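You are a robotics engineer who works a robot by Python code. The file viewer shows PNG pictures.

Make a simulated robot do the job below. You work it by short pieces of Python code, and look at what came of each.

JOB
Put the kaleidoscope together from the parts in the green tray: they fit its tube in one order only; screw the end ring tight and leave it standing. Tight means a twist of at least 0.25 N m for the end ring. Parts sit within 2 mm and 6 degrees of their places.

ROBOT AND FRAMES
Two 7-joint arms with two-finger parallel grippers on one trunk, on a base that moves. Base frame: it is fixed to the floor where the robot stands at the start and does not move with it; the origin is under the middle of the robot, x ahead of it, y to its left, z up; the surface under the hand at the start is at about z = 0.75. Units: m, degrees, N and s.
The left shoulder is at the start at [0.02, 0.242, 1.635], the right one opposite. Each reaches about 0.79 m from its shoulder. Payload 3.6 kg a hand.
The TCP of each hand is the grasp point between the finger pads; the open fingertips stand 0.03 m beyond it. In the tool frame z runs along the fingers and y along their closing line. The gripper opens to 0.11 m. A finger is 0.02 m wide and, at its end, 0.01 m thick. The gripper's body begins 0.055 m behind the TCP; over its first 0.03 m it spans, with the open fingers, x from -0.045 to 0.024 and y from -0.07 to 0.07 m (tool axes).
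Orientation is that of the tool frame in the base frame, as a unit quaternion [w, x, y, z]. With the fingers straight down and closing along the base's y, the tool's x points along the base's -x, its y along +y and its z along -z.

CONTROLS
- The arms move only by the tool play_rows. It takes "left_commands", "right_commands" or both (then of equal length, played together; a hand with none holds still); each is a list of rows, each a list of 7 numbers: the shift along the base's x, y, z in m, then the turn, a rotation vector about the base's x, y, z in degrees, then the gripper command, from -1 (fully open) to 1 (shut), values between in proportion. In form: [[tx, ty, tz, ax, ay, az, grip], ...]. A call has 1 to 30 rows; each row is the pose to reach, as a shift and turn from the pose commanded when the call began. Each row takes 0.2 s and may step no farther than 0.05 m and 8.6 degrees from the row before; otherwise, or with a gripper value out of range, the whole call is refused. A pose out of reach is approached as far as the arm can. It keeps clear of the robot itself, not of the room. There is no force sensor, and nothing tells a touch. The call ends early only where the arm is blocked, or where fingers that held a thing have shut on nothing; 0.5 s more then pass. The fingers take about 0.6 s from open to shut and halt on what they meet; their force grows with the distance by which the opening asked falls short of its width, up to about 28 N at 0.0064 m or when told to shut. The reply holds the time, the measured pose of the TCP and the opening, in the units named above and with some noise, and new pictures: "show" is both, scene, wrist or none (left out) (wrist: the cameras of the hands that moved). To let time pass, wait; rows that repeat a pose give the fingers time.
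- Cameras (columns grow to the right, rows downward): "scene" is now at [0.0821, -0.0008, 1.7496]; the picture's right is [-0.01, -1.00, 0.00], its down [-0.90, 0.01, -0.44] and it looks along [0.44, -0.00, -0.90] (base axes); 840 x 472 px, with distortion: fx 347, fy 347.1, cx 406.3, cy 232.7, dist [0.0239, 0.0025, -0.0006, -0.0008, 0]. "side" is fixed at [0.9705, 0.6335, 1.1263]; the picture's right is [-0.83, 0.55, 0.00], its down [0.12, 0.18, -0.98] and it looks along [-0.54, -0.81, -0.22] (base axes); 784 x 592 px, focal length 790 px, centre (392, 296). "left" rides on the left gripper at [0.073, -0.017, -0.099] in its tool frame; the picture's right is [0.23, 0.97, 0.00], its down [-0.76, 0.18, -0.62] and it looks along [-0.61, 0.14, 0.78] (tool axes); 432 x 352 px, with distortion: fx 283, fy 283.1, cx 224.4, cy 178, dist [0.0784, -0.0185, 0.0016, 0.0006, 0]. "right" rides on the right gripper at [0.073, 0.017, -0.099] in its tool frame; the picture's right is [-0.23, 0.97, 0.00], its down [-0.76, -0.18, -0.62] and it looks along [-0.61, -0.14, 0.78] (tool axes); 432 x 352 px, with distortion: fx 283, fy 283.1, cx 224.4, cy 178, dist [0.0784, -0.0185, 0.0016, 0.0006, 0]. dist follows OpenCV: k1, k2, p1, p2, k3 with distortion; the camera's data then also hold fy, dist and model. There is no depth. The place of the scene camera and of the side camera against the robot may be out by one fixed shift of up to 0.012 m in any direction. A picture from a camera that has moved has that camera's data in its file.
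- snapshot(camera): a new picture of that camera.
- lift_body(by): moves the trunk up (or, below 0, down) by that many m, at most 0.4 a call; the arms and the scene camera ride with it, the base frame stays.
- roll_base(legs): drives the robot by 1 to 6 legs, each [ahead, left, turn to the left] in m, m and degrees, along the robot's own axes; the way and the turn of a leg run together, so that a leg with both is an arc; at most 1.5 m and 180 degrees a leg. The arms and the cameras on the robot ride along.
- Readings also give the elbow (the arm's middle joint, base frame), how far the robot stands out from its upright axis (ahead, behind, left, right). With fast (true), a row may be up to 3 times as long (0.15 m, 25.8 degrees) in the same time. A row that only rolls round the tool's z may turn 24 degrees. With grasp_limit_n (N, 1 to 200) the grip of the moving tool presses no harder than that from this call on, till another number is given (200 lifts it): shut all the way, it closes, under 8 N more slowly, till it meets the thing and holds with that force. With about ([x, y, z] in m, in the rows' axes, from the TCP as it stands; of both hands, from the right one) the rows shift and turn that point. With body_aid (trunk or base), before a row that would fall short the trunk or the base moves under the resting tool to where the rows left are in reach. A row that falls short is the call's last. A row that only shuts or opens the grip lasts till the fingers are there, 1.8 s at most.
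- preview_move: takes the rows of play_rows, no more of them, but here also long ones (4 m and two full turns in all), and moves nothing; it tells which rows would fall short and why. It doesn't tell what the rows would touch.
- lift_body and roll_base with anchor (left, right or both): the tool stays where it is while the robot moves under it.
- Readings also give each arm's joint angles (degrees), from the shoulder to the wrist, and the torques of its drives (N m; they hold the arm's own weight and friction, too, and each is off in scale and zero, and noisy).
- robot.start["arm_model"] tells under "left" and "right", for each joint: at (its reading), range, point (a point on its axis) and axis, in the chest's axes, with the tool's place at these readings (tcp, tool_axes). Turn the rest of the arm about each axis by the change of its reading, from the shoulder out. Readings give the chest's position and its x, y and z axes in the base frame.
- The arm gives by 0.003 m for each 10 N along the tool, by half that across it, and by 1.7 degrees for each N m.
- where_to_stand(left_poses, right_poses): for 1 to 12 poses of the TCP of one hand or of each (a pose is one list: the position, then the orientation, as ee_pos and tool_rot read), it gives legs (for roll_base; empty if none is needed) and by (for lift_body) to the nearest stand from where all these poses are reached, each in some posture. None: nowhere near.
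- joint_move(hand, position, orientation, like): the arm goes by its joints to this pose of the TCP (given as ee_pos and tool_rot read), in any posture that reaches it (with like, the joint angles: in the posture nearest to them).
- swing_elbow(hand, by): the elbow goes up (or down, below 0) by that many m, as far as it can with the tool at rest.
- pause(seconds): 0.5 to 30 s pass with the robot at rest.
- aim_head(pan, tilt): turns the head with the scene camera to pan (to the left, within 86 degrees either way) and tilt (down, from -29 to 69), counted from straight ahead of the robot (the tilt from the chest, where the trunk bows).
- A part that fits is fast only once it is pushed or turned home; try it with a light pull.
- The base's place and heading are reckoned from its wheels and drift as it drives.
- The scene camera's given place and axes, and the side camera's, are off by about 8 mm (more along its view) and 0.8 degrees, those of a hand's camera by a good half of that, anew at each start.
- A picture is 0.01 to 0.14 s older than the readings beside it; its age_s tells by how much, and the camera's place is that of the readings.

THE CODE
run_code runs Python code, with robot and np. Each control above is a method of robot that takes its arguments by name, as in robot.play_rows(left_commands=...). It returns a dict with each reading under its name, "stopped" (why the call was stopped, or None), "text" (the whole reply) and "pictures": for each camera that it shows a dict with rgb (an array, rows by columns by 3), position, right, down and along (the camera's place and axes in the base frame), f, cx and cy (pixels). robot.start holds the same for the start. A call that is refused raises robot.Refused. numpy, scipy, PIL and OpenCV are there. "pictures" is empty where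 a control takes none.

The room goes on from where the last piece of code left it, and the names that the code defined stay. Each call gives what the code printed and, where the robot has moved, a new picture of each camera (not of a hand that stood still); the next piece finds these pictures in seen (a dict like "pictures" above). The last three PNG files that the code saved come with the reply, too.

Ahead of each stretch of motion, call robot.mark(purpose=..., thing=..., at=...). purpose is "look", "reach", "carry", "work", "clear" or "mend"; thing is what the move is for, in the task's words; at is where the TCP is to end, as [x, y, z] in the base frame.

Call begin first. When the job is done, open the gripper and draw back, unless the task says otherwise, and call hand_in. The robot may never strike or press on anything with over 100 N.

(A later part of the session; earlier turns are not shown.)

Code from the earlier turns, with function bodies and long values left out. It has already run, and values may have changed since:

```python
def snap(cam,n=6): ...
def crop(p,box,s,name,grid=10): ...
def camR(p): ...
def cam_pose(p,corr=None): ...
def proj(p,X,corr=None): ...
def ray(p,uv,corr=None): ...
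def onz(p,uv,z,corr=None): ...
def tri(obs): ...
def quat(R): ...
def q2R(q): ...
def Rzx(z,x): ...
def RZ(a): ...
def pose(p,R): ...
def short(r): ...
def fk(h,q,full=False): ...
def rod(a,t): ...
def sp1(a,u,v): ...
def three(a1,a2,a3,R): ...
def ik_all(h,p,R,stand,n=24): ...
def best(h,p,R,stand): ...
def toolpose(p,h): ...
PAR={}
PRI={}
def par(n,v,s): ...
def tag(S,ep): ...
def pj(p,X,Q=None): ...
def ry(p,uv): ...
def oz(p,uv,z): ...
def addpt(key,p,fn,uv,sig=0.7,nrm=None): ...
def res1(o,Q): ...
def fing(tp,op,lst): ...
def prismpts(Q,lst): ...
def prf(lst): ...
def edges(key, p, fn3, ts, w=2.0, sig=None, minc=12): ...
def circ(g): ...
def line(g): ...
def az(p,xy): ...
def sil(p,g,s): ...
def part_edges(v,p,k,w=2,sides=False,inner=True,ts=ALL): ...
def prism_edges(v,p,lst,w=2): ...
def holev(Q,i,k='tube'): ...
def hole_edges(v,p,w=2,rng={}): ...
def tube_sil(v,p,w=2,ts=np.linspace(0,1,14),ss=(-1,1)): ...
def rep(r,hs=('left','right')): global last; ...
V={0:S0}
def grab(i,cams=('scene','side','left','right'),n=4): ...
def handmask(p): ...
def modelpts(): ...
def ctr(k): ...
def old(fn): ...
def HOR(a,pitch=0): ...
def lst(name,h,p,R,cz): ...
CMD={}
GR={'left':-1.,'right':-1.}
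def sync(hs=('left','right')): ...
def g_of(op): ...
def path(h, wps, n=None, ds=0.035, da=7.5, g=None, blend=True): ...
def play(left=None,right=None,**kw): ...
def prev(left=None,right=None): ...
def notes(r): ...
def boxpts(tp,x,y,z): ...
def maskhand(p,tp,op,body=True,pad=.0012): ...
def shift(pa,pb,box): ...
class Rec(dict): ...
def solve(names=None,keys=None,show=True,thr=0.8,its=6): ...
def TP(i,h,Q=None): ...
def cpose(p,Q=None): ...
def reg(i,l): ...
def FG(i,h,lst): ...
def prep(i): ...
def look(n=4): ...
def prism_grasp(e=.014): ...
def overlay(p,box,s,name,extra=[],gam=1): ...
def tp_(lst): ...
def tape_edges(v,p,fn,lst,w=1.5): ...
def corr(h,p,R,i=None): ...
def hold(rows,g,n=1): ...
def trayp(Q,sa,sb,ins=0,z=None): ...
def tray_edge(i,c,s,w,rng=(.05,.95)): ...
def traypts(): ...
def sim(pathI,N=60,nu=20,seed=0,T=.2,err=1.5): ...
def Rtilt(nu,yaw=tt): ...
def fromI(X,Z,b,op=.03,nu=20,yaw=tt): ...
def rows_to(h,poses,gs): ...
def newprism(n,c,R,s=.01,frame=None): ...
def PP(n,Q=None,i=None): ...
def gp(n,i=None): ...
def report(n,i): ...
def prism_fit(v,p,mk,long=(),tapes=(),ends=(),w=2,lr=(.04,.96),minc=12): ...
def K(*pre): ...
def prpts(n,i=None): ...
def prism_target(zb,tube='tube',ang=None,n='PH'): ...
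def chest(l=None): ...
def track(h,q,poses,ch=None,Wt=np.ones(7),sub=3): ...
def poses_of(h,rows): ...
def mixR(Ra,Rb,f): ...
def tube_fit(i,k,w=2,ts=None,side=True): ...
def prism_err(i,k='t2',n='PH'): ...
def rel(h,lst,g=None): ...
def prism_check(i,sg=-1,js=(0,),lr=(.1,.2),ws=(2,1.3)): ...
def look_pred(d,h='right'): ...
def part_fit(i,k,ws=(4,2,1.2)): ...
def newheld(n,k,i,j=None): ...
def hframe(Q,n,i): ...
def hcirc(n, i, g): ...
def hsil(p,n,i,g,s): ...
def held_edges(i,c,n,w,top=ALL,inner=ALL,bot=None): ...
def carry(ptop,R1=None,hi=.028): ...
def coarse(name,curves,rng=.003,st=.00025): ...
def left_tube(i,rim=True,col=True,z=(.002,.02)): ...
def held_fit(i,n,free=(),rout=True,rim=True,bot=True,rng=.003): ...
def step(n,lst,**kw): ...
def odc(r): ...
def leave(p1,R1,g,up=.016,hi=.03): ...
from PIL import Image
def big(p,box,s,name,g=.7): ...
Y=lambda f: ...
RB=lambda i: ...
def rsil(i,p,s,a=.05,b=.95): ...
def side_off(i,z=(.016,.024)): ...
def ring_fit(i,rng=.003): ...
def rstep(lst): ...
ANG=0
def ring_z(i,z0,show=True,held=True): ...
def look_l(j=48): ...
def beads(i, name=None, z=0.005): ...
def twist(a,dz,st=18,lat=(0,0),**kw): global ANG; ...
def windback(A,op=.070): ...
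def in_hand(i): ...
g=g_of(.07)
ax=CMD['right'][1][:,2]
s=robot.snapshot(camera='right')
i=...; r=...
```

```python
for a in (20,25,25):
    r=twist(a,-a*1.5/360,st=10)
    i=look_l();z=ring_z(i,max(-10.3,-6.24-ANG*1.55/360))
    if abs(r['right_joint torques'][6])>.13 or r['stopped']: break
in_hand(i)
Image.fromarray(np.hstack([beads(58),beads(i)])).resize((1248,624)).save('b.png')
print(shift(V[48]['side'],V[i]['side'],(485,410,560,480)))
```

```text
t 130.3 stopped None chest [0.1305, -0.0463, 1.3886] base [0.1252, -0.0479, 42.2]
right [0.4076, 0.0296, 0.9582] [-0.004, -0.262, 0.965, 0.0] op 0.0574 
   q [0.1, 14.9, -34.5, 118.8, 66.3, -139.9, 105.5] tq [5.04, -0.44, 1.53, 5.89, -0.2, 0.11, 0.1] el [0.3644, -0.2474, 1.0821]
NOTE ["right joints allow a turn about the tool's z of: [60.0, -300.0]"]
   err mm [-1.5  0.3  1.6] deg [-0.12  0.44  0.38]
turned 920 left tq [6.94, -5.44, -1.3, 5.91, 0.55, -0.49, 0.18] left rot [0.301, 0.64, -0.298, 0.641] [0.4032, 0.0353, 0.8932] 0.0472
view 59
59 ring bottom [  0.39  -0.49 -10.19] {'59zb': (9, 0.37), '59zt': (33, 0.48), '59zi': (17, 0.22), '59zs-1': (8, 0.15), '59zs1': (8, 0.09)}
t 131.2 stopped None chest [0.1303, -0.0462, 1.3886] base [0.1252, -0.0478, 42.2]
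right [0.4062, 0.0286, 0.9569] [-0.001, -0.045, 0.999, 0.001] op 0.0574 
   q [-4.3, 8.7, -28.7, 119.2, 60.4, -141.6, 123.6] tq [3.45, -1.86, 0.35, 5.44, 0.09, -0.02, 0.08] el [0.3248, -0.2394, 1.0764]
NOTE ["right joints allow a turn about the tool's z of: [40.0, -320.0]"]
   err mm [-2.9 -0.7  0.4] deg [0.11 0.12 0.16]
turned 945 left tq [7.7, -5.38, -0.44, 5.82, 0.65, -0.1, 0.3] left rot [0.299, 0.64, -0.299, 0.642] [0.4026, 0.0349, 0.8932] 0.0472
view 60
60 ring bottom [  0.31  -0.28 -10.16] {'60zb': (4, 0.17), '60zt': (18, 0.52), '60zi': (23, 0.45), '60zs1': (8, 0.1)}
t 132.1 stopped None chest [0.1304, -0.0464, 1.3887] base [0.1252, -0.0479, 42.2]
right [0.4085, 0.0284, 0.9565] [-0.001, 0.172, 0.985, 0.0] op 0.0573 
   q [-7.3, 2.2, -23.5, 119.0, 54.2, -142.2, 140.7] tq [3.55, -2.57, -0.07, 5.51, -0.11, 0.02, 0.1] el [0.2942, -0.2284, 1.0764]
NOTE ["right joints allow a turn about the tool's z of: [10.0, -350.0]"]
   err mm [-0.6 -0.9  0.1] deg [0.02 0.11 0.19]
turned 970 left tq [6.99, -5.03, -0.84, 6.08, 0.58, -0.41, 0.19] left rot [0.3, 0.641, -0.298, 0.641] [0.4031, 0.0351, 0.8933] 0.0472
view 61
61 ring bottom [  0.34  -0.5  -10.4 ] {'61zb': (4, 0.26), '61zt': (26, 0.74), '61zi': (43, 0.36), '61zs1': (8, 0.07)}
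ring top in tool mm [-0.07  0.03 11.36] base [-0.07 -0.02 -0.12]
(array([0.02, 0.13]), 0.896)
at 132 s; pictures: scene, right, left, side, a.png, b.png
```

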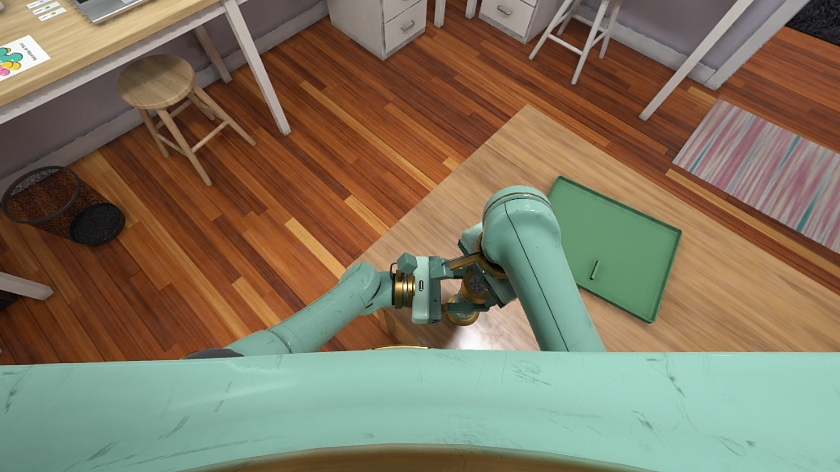

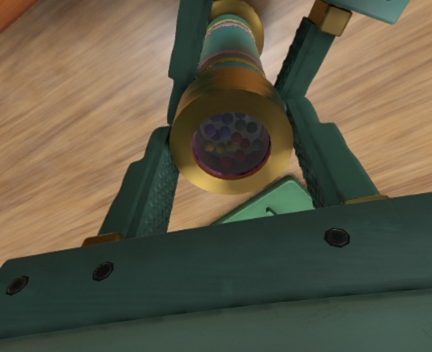

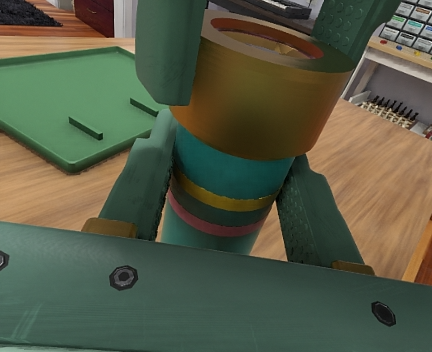

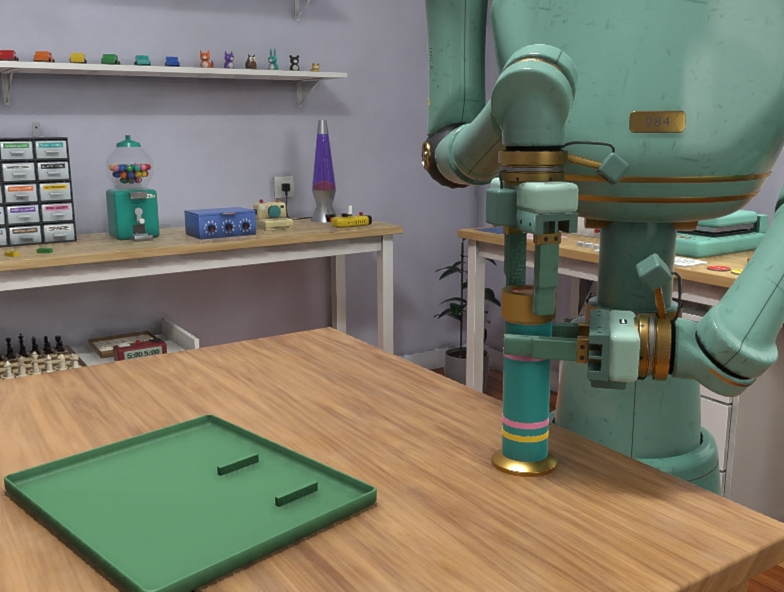

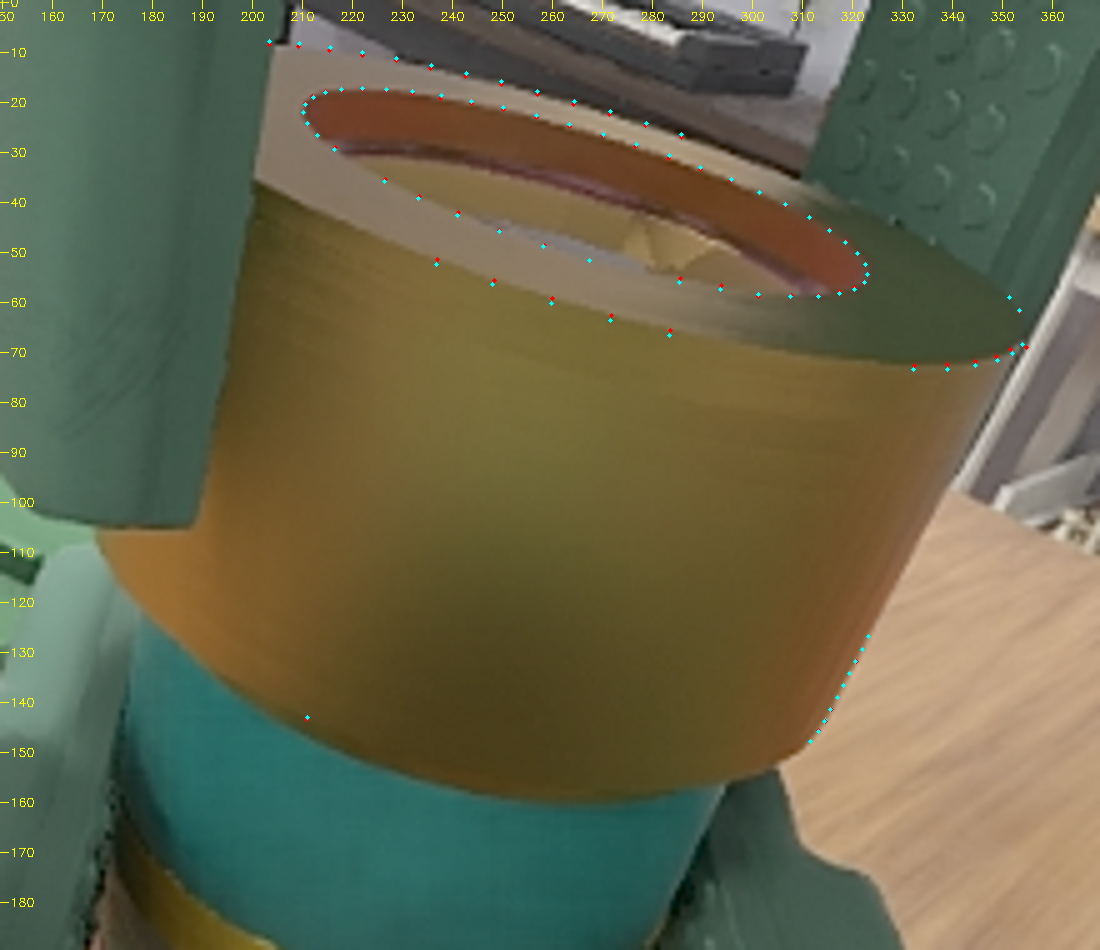

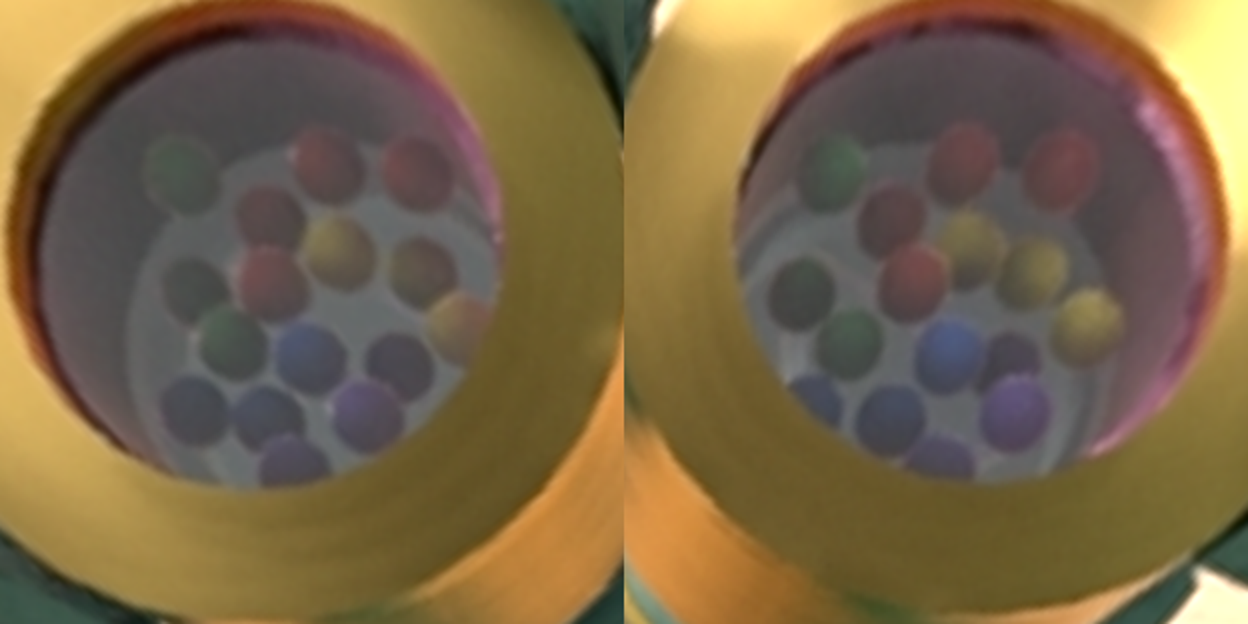

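```python
def zfix(i):
    n='rz%d'%i;PAR[n][:2]=[.00033,-.00041];PRI[n][0][:2]=[.00033,-.00041];PRI[n][1][:2]=1e-6
    solve([n],[k for k in K('%dz'%i) if k[-1] in 'ti'],show=False);return PAR[n][2]*1e3
angs={48:0,49:90,50:340,51:340,52:530,53:685,54:685,55:775,56:820,57:860,58:900,59:920,60:945,61:970}
for j,a in angs.items():
    z=zfix(j);print(j,a,round(z,2),round(z+6.24+a*1.55/360,3))
r=windback(260)
i=look_l();ring_z(i,-10.4);print(zfix(i));in_hand(i)
big(V[i]['left'],(200,0,340,80),8,'b.png')
```

```text
48 0 -6.21 0.034
49 90 -6.63 -0.001
50 340 -7.7 0.005
51 340 -7.71 -0.007
52 530 -8.51 0.014
53 685 -9.18 0.01
54 685 -9.15 0.035
55 775 -9.51 0.067
56 820 -9.75 0.019
57 860 -9.93 0.016
58 900 -10.06 0.056
59 920 -10.15 0.047
60 945 -10.18 0.127
61 970 -10.37 0.045
t 136.3 stopped None chest [0.1306, -0.0464, 1.3887] base [0.1252, -0.0479, 42.2]
right [0.407, 0.0304, 0.9572] [0.0, 0.865, 0.501, 0.001] op 0.0643 
   q [26.8, 34.8, -68.1, 119.0, 75.0, -116.3, -88.0] tq [8.18, 1.77, 3.84, 5.1, 0.01, -0.07, 0.05] el [0.5064, -0.2431, 1.148]
NOTE ["right joints allow a turn about the tool's z of: [280.0, -90.0]"]
   err mm [-2.1  1.1  0.8] deg [ 0.06 -0.1   0.16]
view 62
62 ring bottom [  0.15  -0.2  -10.37] {'62zb': (4, 0.38), '62zt': (19, 0.5), '62zi': (31, 0.42), '62zs-1': (8, 0.13)}
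-10.403408265164147
ring top in tool mm [-0.03  0.61 11.36] base [ 0.53 -0.18 -0.12]
at 136 s; pictures: scene, right, left, side, a.png, b.png
```

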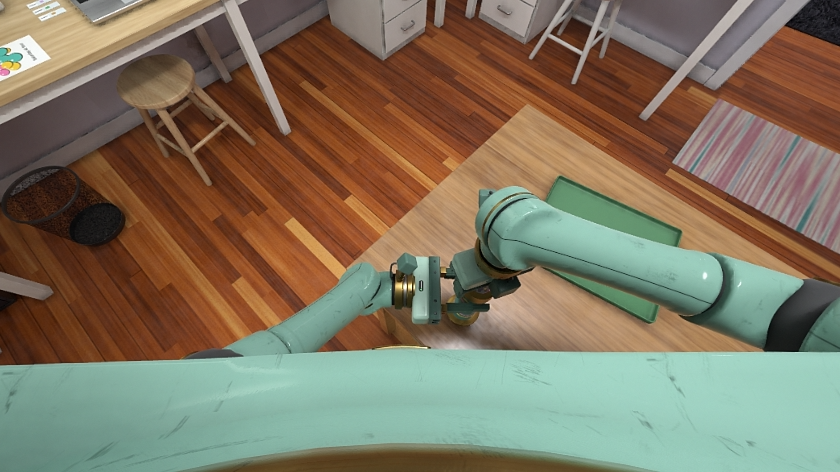

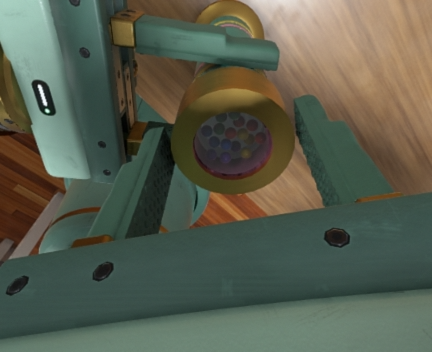

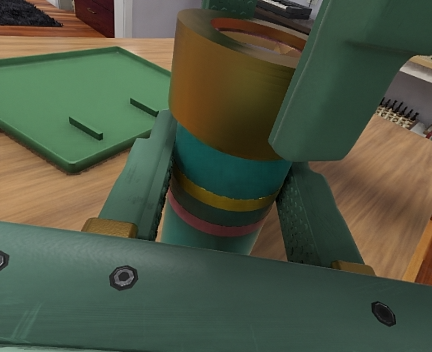

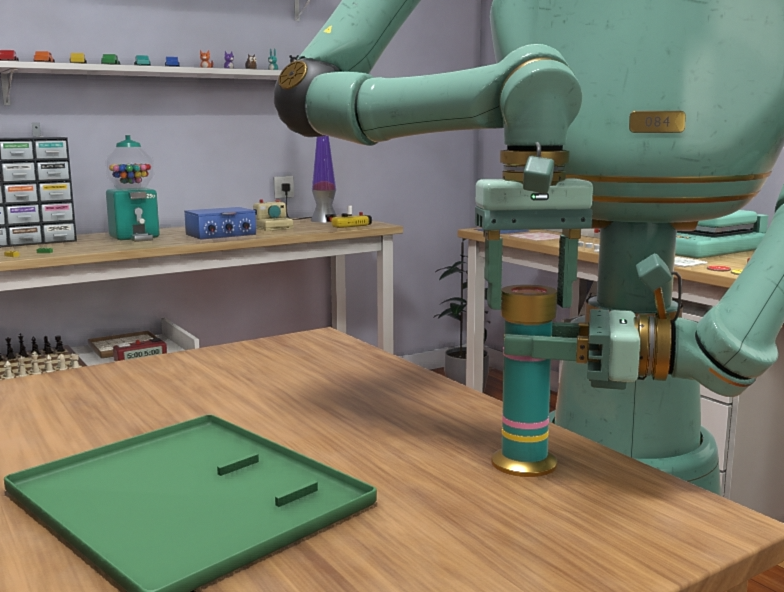

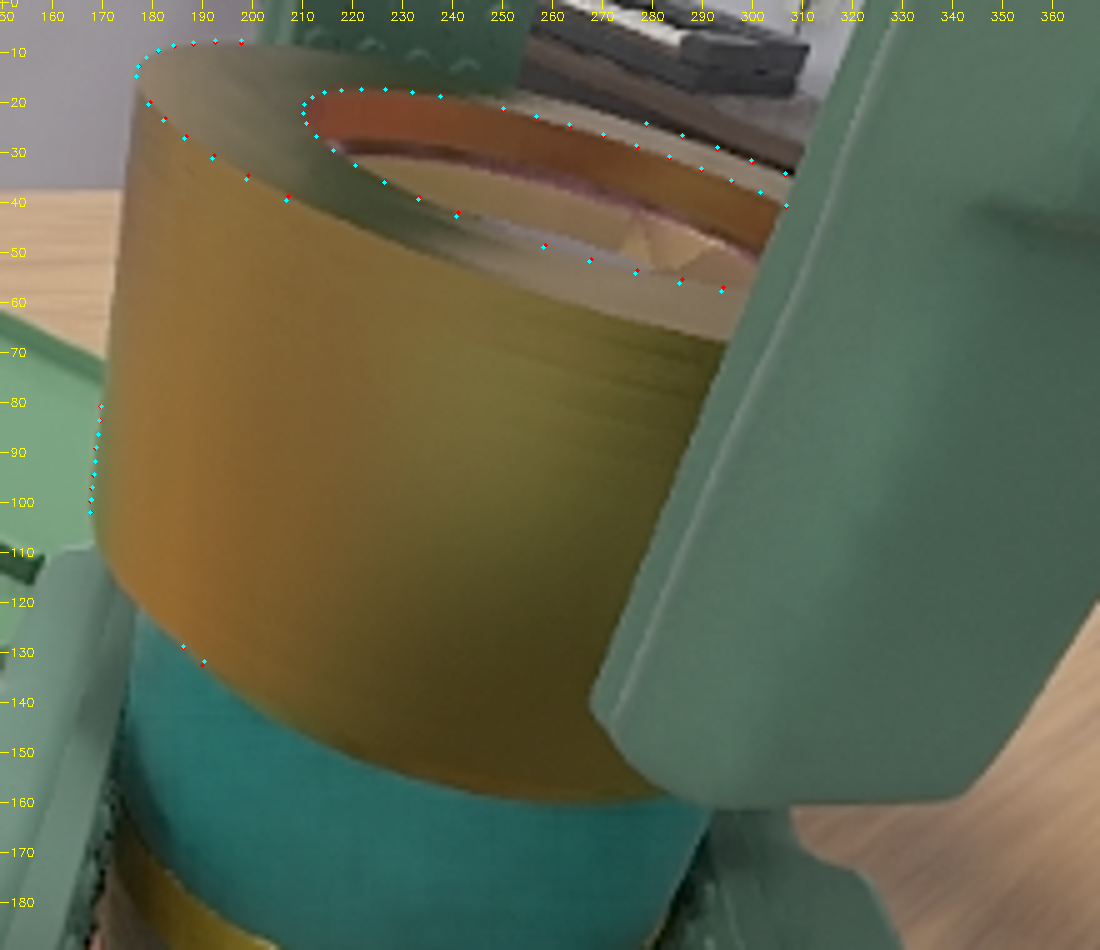

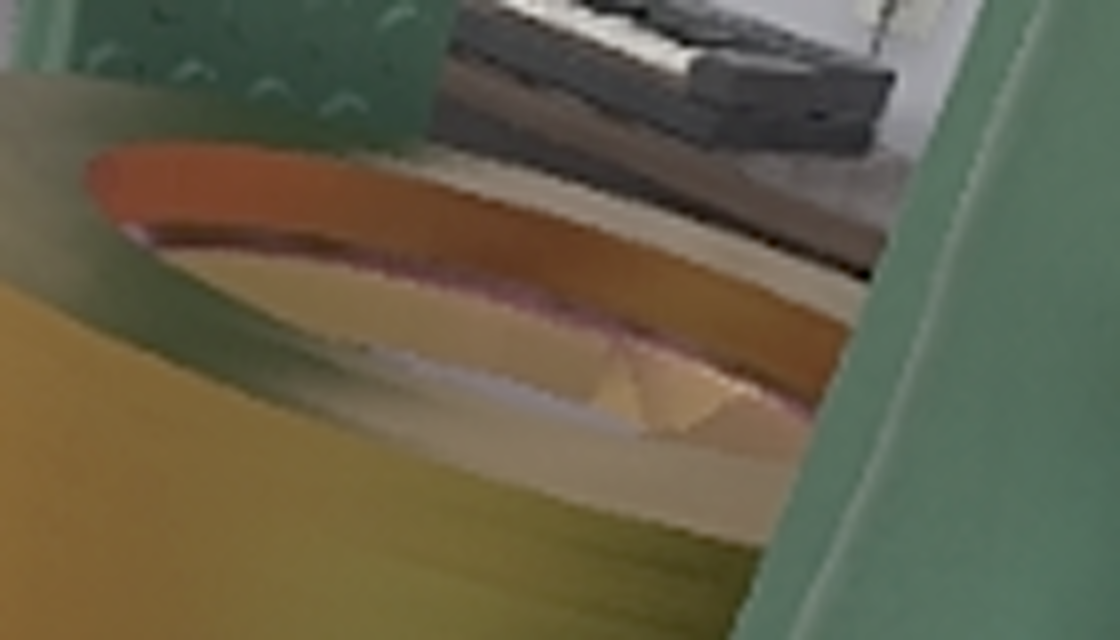

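```python
play(right=[[.0002,0,0,0,0,0,g_of(.048)]]*3,grasp_limit_n=10)
assert 0.053<last['right_opening']<0.0582
for a in (60,40,30,30):
    r=twist(a,-a*1.5/360,st=12)
    i=look_l();z=ring_z(i,max(-10.8,-6.24-ANG*1.55/360));zz=zfix(i);print('z',zz,'lag',zz+6.21+ANG*1.545/360)
    if abs(r['right_joint torques'][6])>.15 or r['stopped']: break
in_hand(i)
Image.fromarray(np.hstack([beads(56),beads(i)])).resize((1248,624)).save('b.png')
print(shift(V[48]['side'],V[i]['side'],(485,410,560,480)))
```

```text
t 137.7 stopped None chest [0.1307, -0.0464, 1.3886] base [0.1252, -0.0479, 42.2]
right [0.4075, 0.0299, 0.9576] [0.0, 0.865, 0.501, 0.0] op 0.0563 
   q [26.8, 35.0, -68.1, 119.0, 74.9, -116.0, -88.3] tq [7.49, 0.96, 3.56, 5.67, 0.17, 0.04, 0.06] el [0.5058, -0.2436, 1.1479]
NOTE ["right joints allow a turn about the tool's z of: [280.0, -90.0]"]
   err mm [-1.8  0.6  1.2] deg [-0.    0.    0.16]
t 139.3 stopped None chest [0.1308, -0.0464, 1.3883] base [0.1252, -0.0479, 42.2]
right [0.4076, 0.0294, 0.9574] [0.001, 1.0, 0.0, 0.001] op 0.0563 
   q [21.1, 32.8, -61.4, 119.0, 74.2, -120.9, -30.0] tq [6.66, 0.21, 3.33, 5.8, 0.26, 0.19, 0.08] el [0.4854, -0.25, 1.1343]
NOTE ["right joints allow a turn about the tool's z of: [220.0, -150.0]"]
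   err mm [-1.7  0.1  1.3] deg [-0.11 -0.11  0.  ]
turned 1030 left tq [7.62, -5.12, -0.23, 6.04, 0.76, -0.06, 0.21] left rot [0.299, 0.641, -0.298, 0.641] [0.403, 0.0348, 0.8933] 0.0472
view 63
63 ring bottom [  0.29  -0.27 -10.54] {'63zb': (5, 0.14), '63zt': (21, 0.6), '63zi': (30, 0.37), '63zs1': (8, 0.08)}
z -10.55894304116511 lag 0.07147362550155645
t 140.5 stopped None chest [0.1305, -0.0464, 1.3886] base [0.1252, -0.0479, 42.2]
right [0.4085, 0.0281, 0.9565] [0.001, 0.941, -0.338, 0.001] op 0.0562 
   q [16.5, 30.4, -55.8, 118.9, 73.6, -124.9, 7.7] tq [6.61, 0.69, 3.01, 5.1, -0.06, -0.06, 0.09] el [0.465, -0.2516, 1.1199]
NOTE ["right joints allow a turn about the tool's z of: [180.0, -190.0]"]
   err mm [-0.8 -1.2  0.6] deg [-0.15 -0.07  0.48]
turned 1070 left tq [7.48, -5.43, -0.48, 6.04, 0.8, -0.37, 0.18] left rot [0.3, 0.64, -0.299, 0.641] [0.4031, 0.035, 0.8932] 0.0472
view 64
64 ring bottom [  0.29  -0.3  -10.81] {'64zb': (6, 0.3), '64zt': (29, 0.65), '64zi': (44, 0.43), '64zs-1': (5, 0.05), '64zs1': (8, 0.08)}
z -10.804618770236221 lag -0.002535436902888044
t 141.5 stopped None chest [0.1305, -0.0463, 1.3885] base [0.1252, -0.0479, 42.2]
right [0.4081, 0.0285, 0.9561] [0.001, 0.822, -0.569, 0.0] op 0.0563 
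   q [12.7, 27.9, -51.2, 118.8, 72.6, -128.1, 35.5] tq [6.18, 1.08, 3.01, 5.32, -0.01, 0.08, 0.11] el [0.4466, -0.2537, 1.1104]
NOTE ["right joints allow a turn about the tool's z of: [150.0, -220.0]"]
   err mm [-1.2 -0.8  0.3] deg [-0.09  0.07  0.62]
turned 1100 left tq [7.25, -6.53, -0.85, 6.67, 0.82, -0.36, 0.29] left rot [0.301, 0.64, -0.3, 0.64] [0.4028, 0.0355, 0.893] 0.0472
view 65
65 ring bottom [  0.38  -0.45 -10.95] {'65zb': (5, 0.48), '65zt': (34, 0.54), '65zi': (42, 0.3), '65zs-1': (8, 0.11), '65zs1': (8, 0.08)}
z -10.909722407821027 lag 0.02111092551230609
t 142.5 stopped None chest [0.1305, -0.0464, 1.3883] base [0.1252, -0.0479, 42.2]
right [0.4078, 0.0297, 0.9554] [0.0, -0.647, 0.762, -0.001] op 0.058 
   q [8.3, 24.4, -46.1, 118.9, 70.7, -132.0, 62.9] tq [5.62, -0.04, 2.45, 5.18, 0.05, 0.26, 0.37] el [0.4215, -0.2568, 1.1013]
NOTE ["right joints allow a turn about the tool's z of: [120.0, -250.0]"]
   err mm [-1.5  0.4 -0.3] deg [-0.09 -0.07  0.67]
turned 1130 left tq [8.39, -6.96, -0.66, 6.24, 1.12, -0.41, 0.31] left rot [0.301, 0.64, -0.301, 0.64] [0.4026, 0.0352, 0.893] 0.0477
view 66
66 ring bottom [  0.17  -0.25 -10.93] {'66zb': (5, 0.41), '66zt': (30, 0.47), '66zi': (44, 0.34), '66zs-1': (8, 0.11)}
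z -10.94170360137385 lag 0.11787973195948265
ring top in tool mm [-0.26  0.13 10.92] base [-0.04  0.14  0.33]
(array([0.26, 0.32]), 0.964)
at 142 s; pictures: scene, right, left, side, a.png, b.png
```

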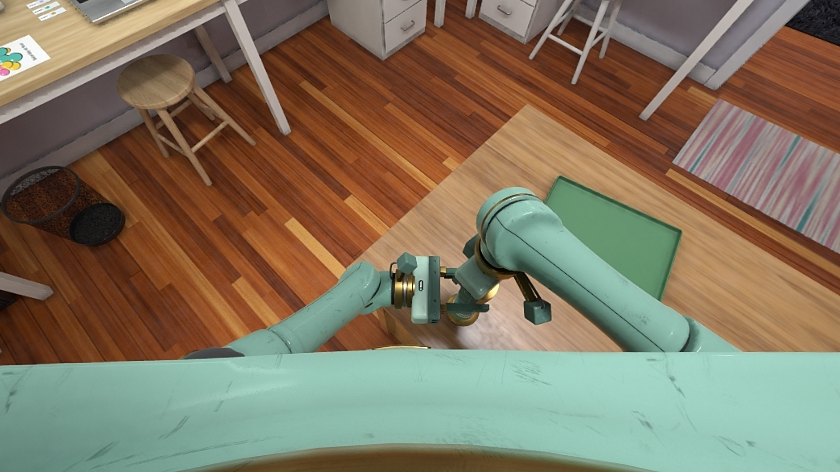

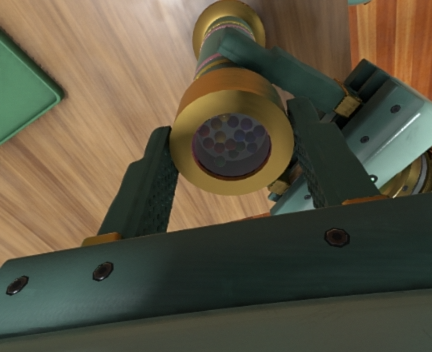

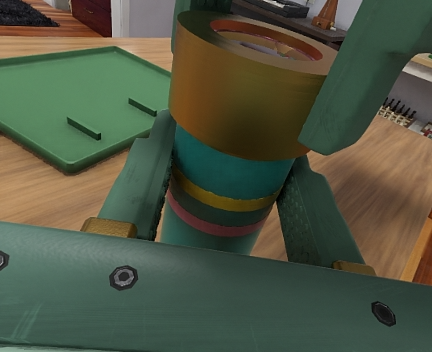

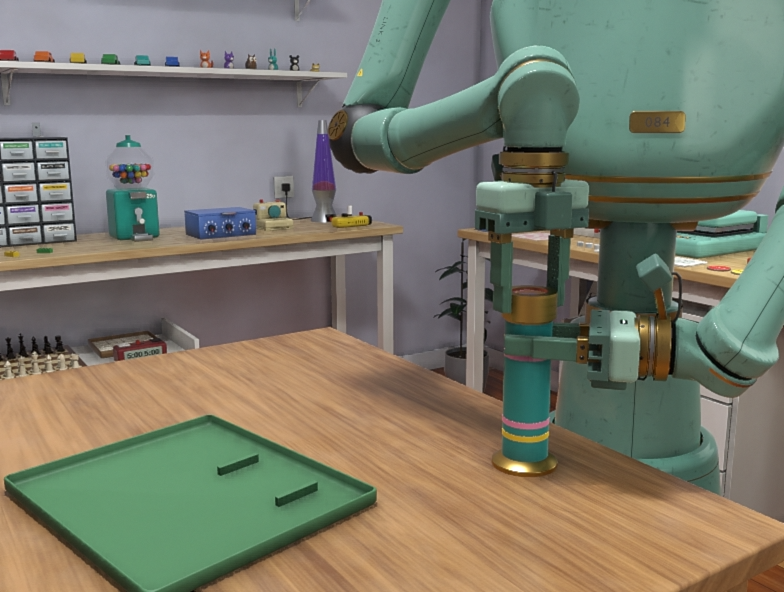

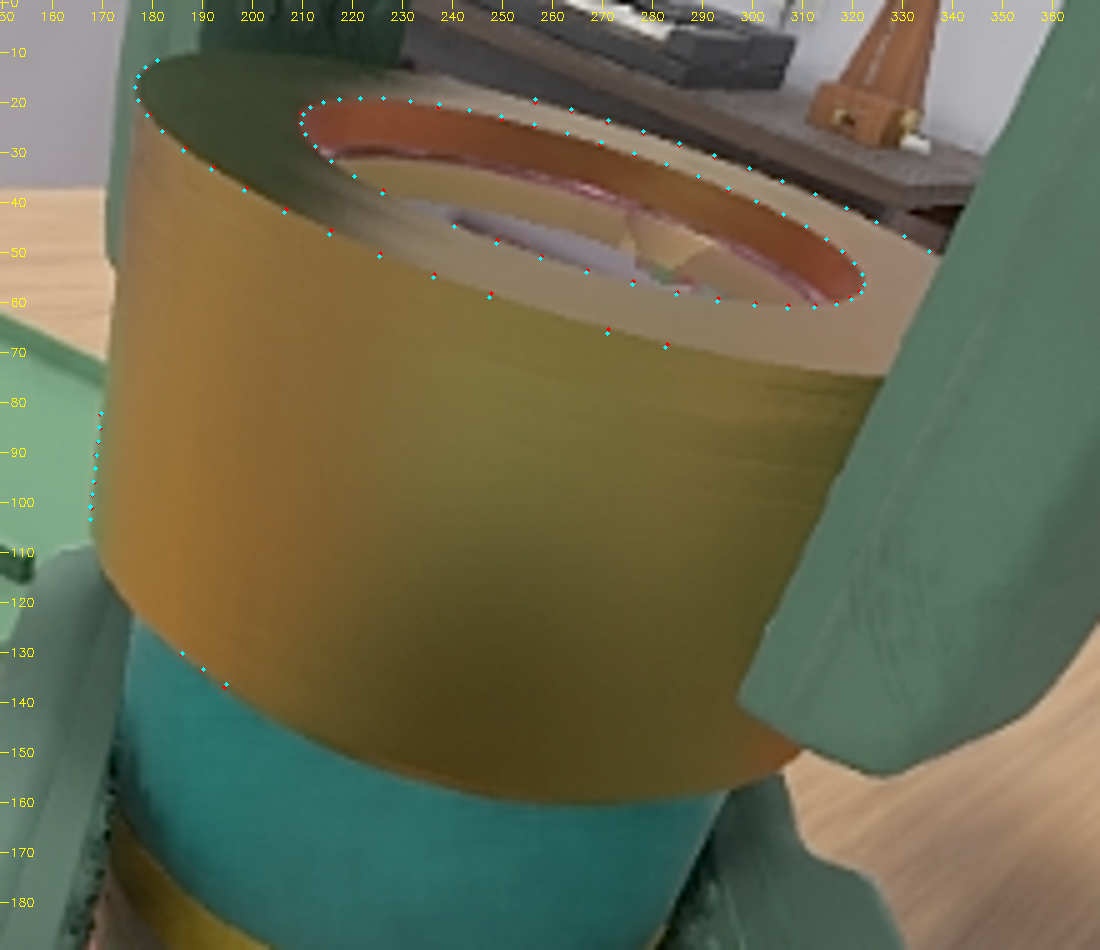

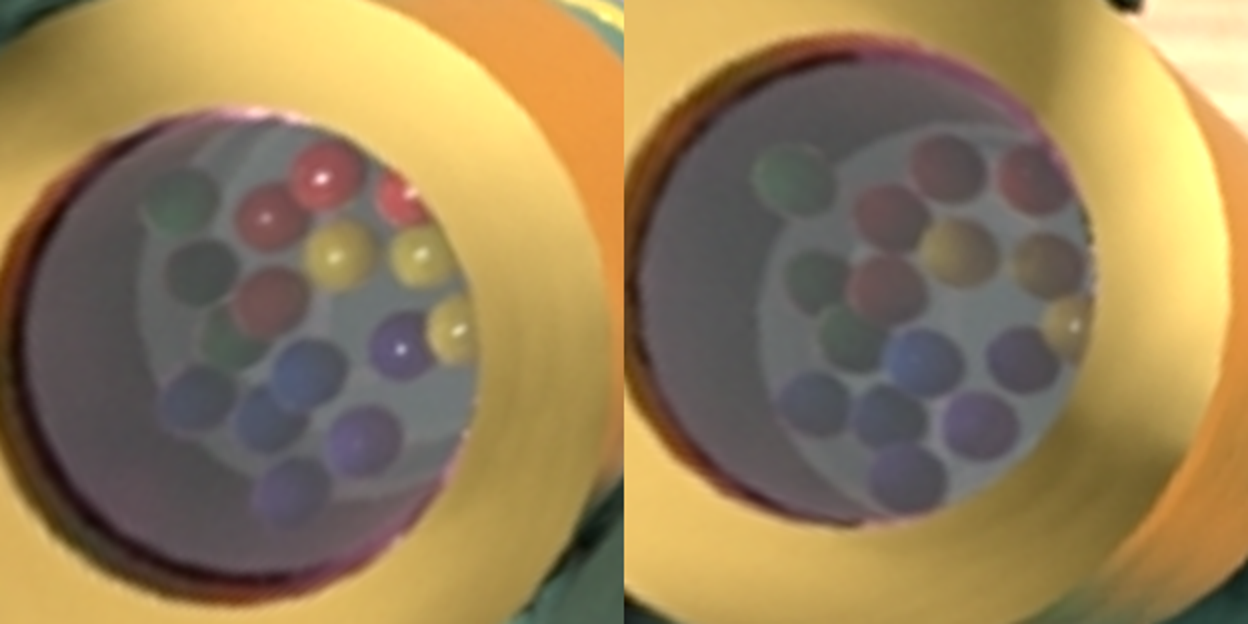

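```python
g=g_of(.044);ax=CMD['right'][1][:,2]
r=play(right=[[0,0,0,0,0,0,g]]+[[float(v) for v in (0,0,0,*(ax*a),g)] for a in (.7,1.5)],grasp_limit_n=16);ANG+=1.5
print('left tq',r['left_joint torques'],r['left_tool_rot'],r['left_opening'])
i=look_l();z=ring_z(i,-10.95);print(zfix(i))
for j in (62,64,65,66,i): print(j,shift(V[62]['left'],V[j]['left'],(2,2,130,34)),shift(V[62]['left'],V[j]['left'],(20,90,125,180)))
print('right cam yaw vs 66',shift(V[66]['right'],V[i]['right'],(12,50,80,130)))
```

```text
t 143.5 stopped None chest [0.1308, -0.0464, 1.3883] base [0.1252, -0.0479, 42.2]
right [0.4077, 0.0288, 0.9558] [-0.002, -0.64, 0.768, 0.0] op 0.0573 
   q [8.3, 24.4, -45.7, 118.9, 71.1, -132.3, 64.0] tq [6.05, -0.26, 3.1, 5.82, -0.08, 0.25, 0.55] el [0.4215, -0.2568, 1.1013]
NOTE ["right joints allow a turn about the tool's z of: [120.0, -250.0]"]
   err mm [-1.6 -0.5  0.1] deg [-0.15  0.18  1.11]
left tq [8.03, -5.72, -0.37, 5.92, 0.95, -0.07, 0.2] [0.304, 0.64, -0.302, 0.638] 0.0478
view 67
67 ring bottom [  0.09  -0.16 -10.87] {'67zb': (5, 0.49), '67zt': (31, 0.42), '67zi': (44, 0.34), '67zs-1': (8, 0.11)}
-10.897433981005358
62 (array([-0.  ,  0.03]), 1.0) (array([-0.01, -0.01]), 1.0)
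64 (array([-0.39,  0.01]), 0.997) (array([-0.47,  0.03]), 0.993)
65 (array([-1.92, -0.15]), 0.996) (array([-1.02, -0.22]), 0.995)
66 (array([-2.98,  0.08]), 0.995) (array([-1.83,  0.25]), 0.997)
67 (array([-5.47, -1.4 ]), 0.992) (array([-3.58,  0.41]), 0.994)
right cam yaw vs 66 (array([2.53, 4.6 ]), 0.994)
at 143 s; pictures: scene, left, side, a.png
```

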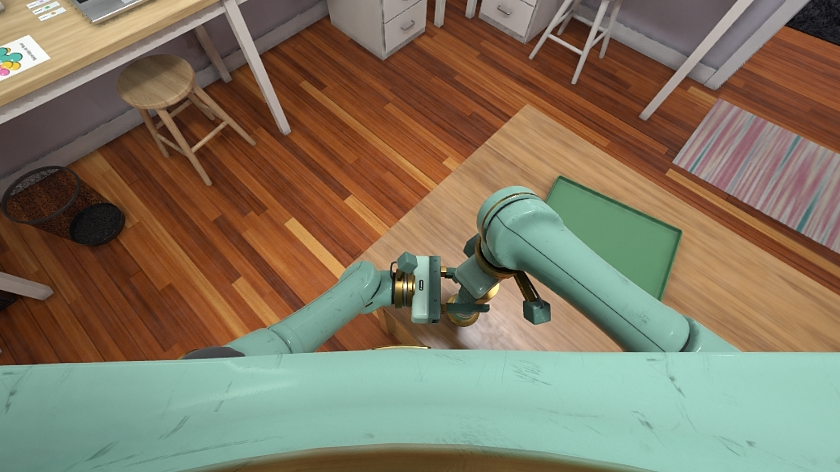

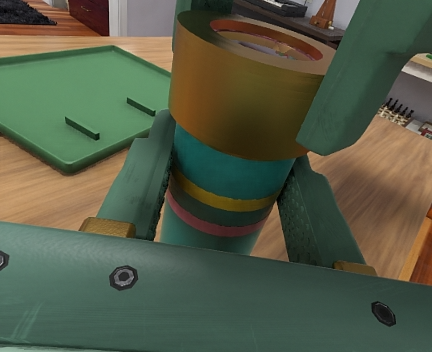

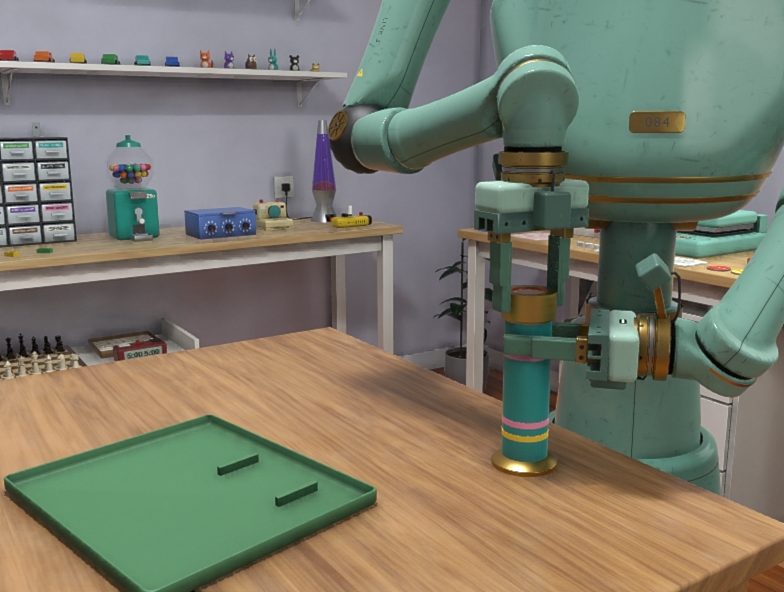

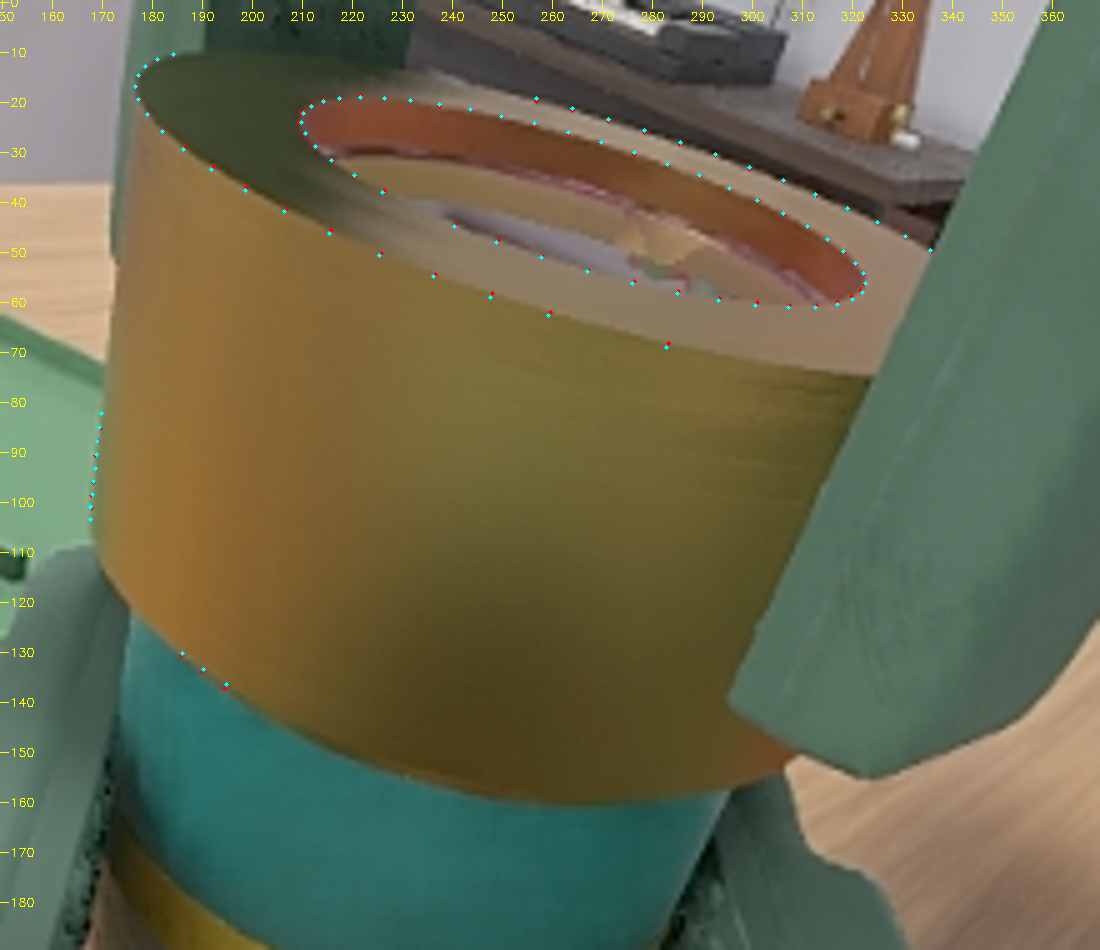

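```python
robot.mark(purpose='work',thing='end ring: light pull to check that it holds',at=[0.408,0.029,0.958])
g=GR['right'];ax=CMD['right'][1][:,2]
r=play(right=[[float(v) for v in (0,0,dz,*(ax*a),g)] for dz,a in ((.0013,-.7),(.0028,-1.3))])
print('left tq',r['left_joint torques'],r['left_tool_rot'],r['left_opening'])
i=look_l();z=ring_z(i,-10.95);print(zfix(i));in_hand(i)
print(shift(V[39]['side'],V[67]['side'],(485,410,560,480)),shift(V[39]['side'],V[i]['side'],(485,410,560,480)))
```

```text
t 144.1 stopped None chest [0.1307, -0.0462, 1.3883] base [0.1252, -0.0479, 42.2]
right [0.4075, 0.0293, 0.958] [0.0, -0.643, 0.766, -0.001] op 0.0573 
   q [8.5, 24.3, -45.9, 119.0, 71.5, -132.9, 64.1] tq [6.46, -0.86, 2.11, 8.07, 0.47, 0.35, 0.18] el [0.4207, -0.2561, 1.098]
NOTE ["right joints allow a turn about the tool's z of: [120.0, -250.0]"]
   err mm [-1.8 -0.  -0.5] deg [-0.09 -0.07  0.22]
left tq [6.69, -3.86, -0.11, 4.54, 0.33, 0.38, 0.2] [0.301, 0.639, -0.3, 0.641] 0.0478
view 68
68 ring bottom [  0.1   -0.18 -10.86] {'68zb': (5, 0.51), '68zt': (31, 0.44), '68zi': (41, 0.34), '68zs-1': (8, 0.11)}
-10.884103222940874
ring top in tool mm [ 0.01  0.08 10.98] base [-0.04 -0.14  0.27]
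(array([ 0.34, -0.12]), 0.876) (array([ 0.07, -0.77]), 0.875)
at 144 s; pictures: scene, left, side, a.png
```

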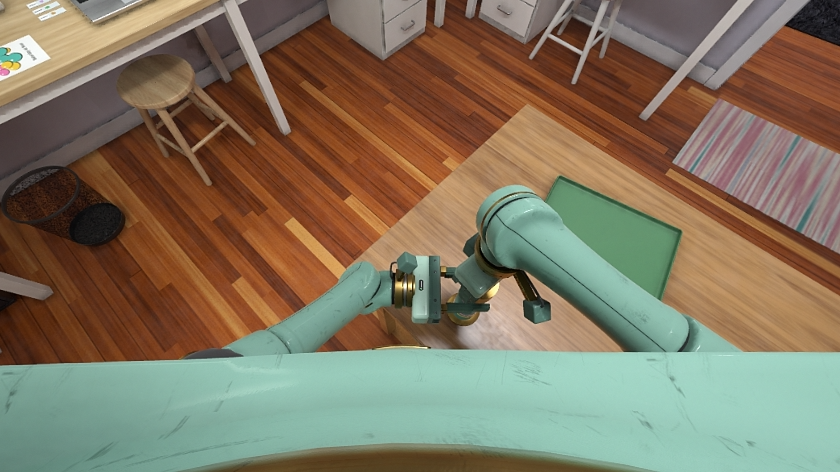

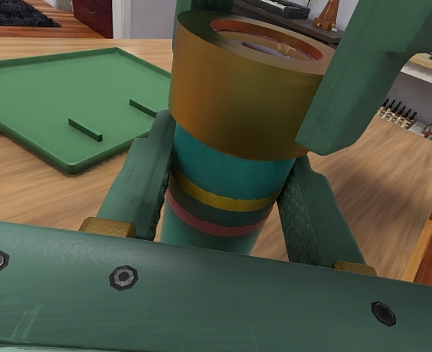

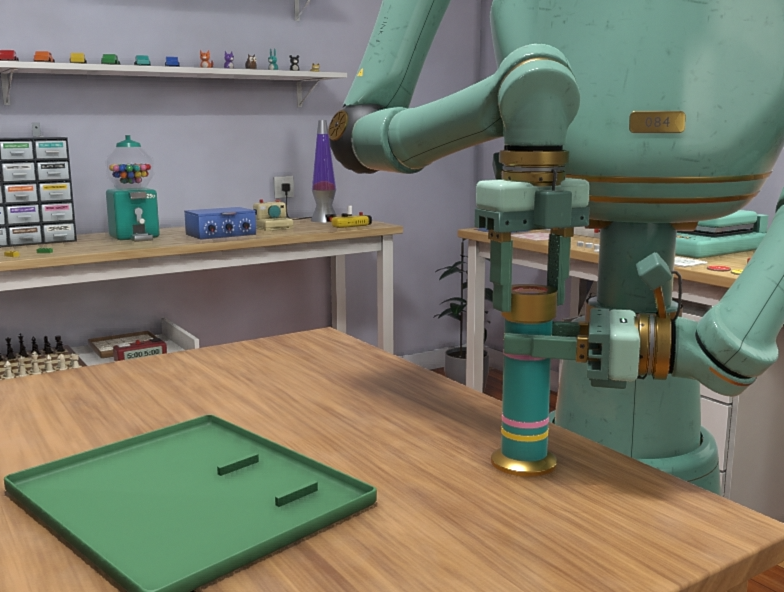

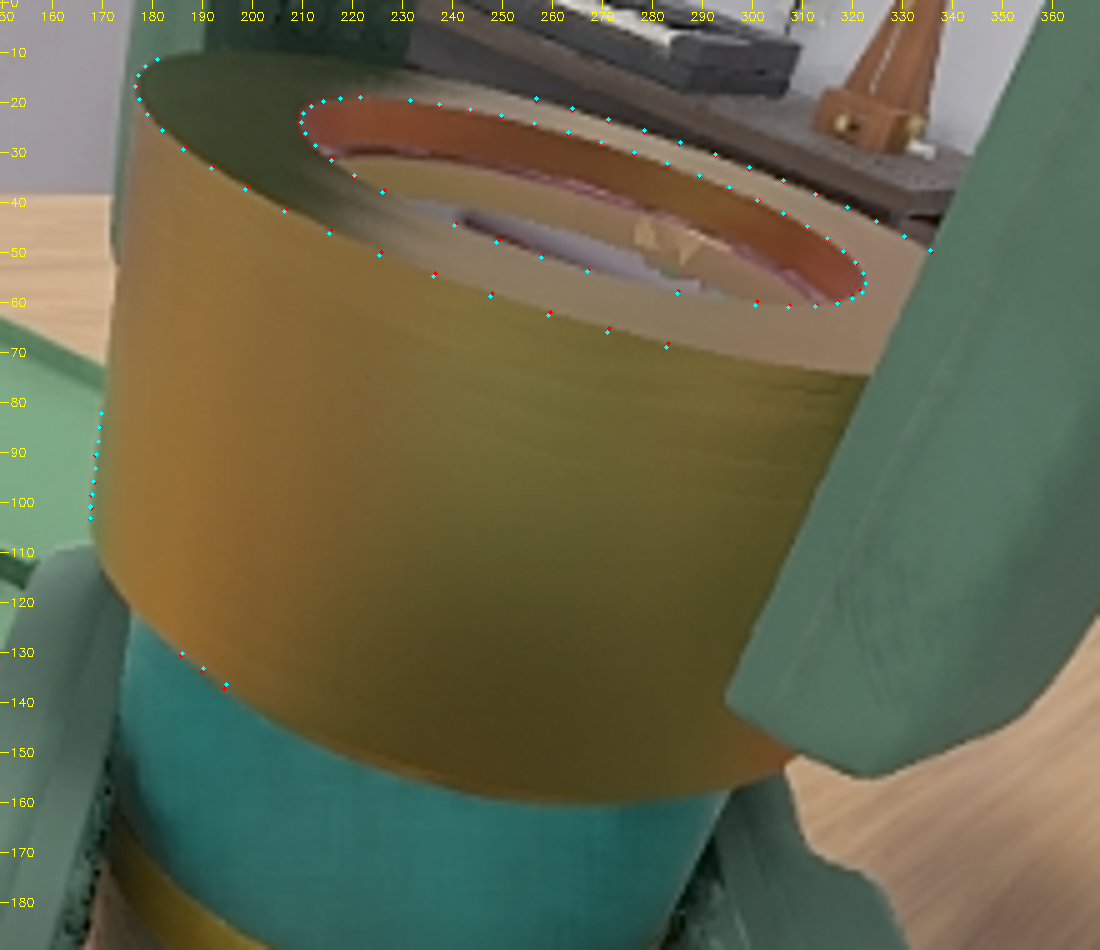

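```python
c0,R0=CMD['right'];xx=R0[:,0];g=GR['right'];g1=g_of(.085)
pe=np.array([0.46,-0.13,0.995])
robot.mark(purpose='clear',thing='end ring',at=[float(v) for v in pe])
rows=path('right',[(c0+xx*.012+[0,0,.012],None),(c0+xx*.05+[0,0,.026],None),(pe,None)],ds=.03)
for w in rows: w[6]=g1
rows=[[0,0,-.0024,0,0,0,g],[0,0,-.0024,0,0,0,g_of(.075)]]+rows
print(xx,np.round(np.array(rows)[:,:3]*1e3));t=robot.preview_move(right_commands=rows)['text'];print(t)
assert 'every row' in t
r=play(right=rows)
i=look_l();z=ring_z(i,-10.95,held=False);print(zfix(i))
print('foot',shift(V[39]['side'],V[i]['side'],(485,410,560,480)),shift(V[39]['side'],V[i]['side'],(498,380,552,448)),r['left_joint torques'],r['left_ee_pos'])
```

```text
[-0.1771 -0.9842 -0.    ] [[   0.    0.   -2.]
 [   0.    0.   -2.]
 [  -2.  -10.    8.]
 [  -5.  -32.   19.]
 [  -3.  -56.   26.]
 [   7.  -79.   29.]
 [  20. -102.   31.]
 [  32. -125.   33.]
 [  45. -148.   35.]
 [  51. -159.   37.]]
every row is in reach
t 146.8 stopped None chest [0.1306, -0.0464, 1.388] base [0.1252, -0.0478, 42.2]
right [0.4594, -0.1289, 0.9956] [0.001, -0.644, 0.765, -0.001] op 0.0855 
   q [-15.6, 56.2, -23.9, 138.9, 73.1, -110.7, 48.7] tq [2.96, 6.96, 2.87, 5.1, 0.08, -0.07, 0.05] el [0.4536, -0.4205, 1.2026]
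NOTE ["right joints allow a turn about the tool's z of: [150.0, -230.0]"]
   err mm [-0.6  1.1  0.6] deg [-0.01 -0.16  0.38]
view 69
69 ring bottom [  0.16  -0.55 -11.07] {'69zb': (8, 0.36), '69zt': (59, 0.43), '69zi': (44, 0.3), '69zs-1': (8, 0.14), '69zs1': (8, 0.09)}
-11.029190367013333
foot (array([ 0.73, -0.09]), 0.982) (array([ 0.58, -0.06]), 0.982) [7.07, -6.08, -0.51, 5.38, 0.64, -0.38, 0.11] [0.4039, 0.0362, 0.8932]
at 147 s; pictures: scene, right, left, side, a.png
```

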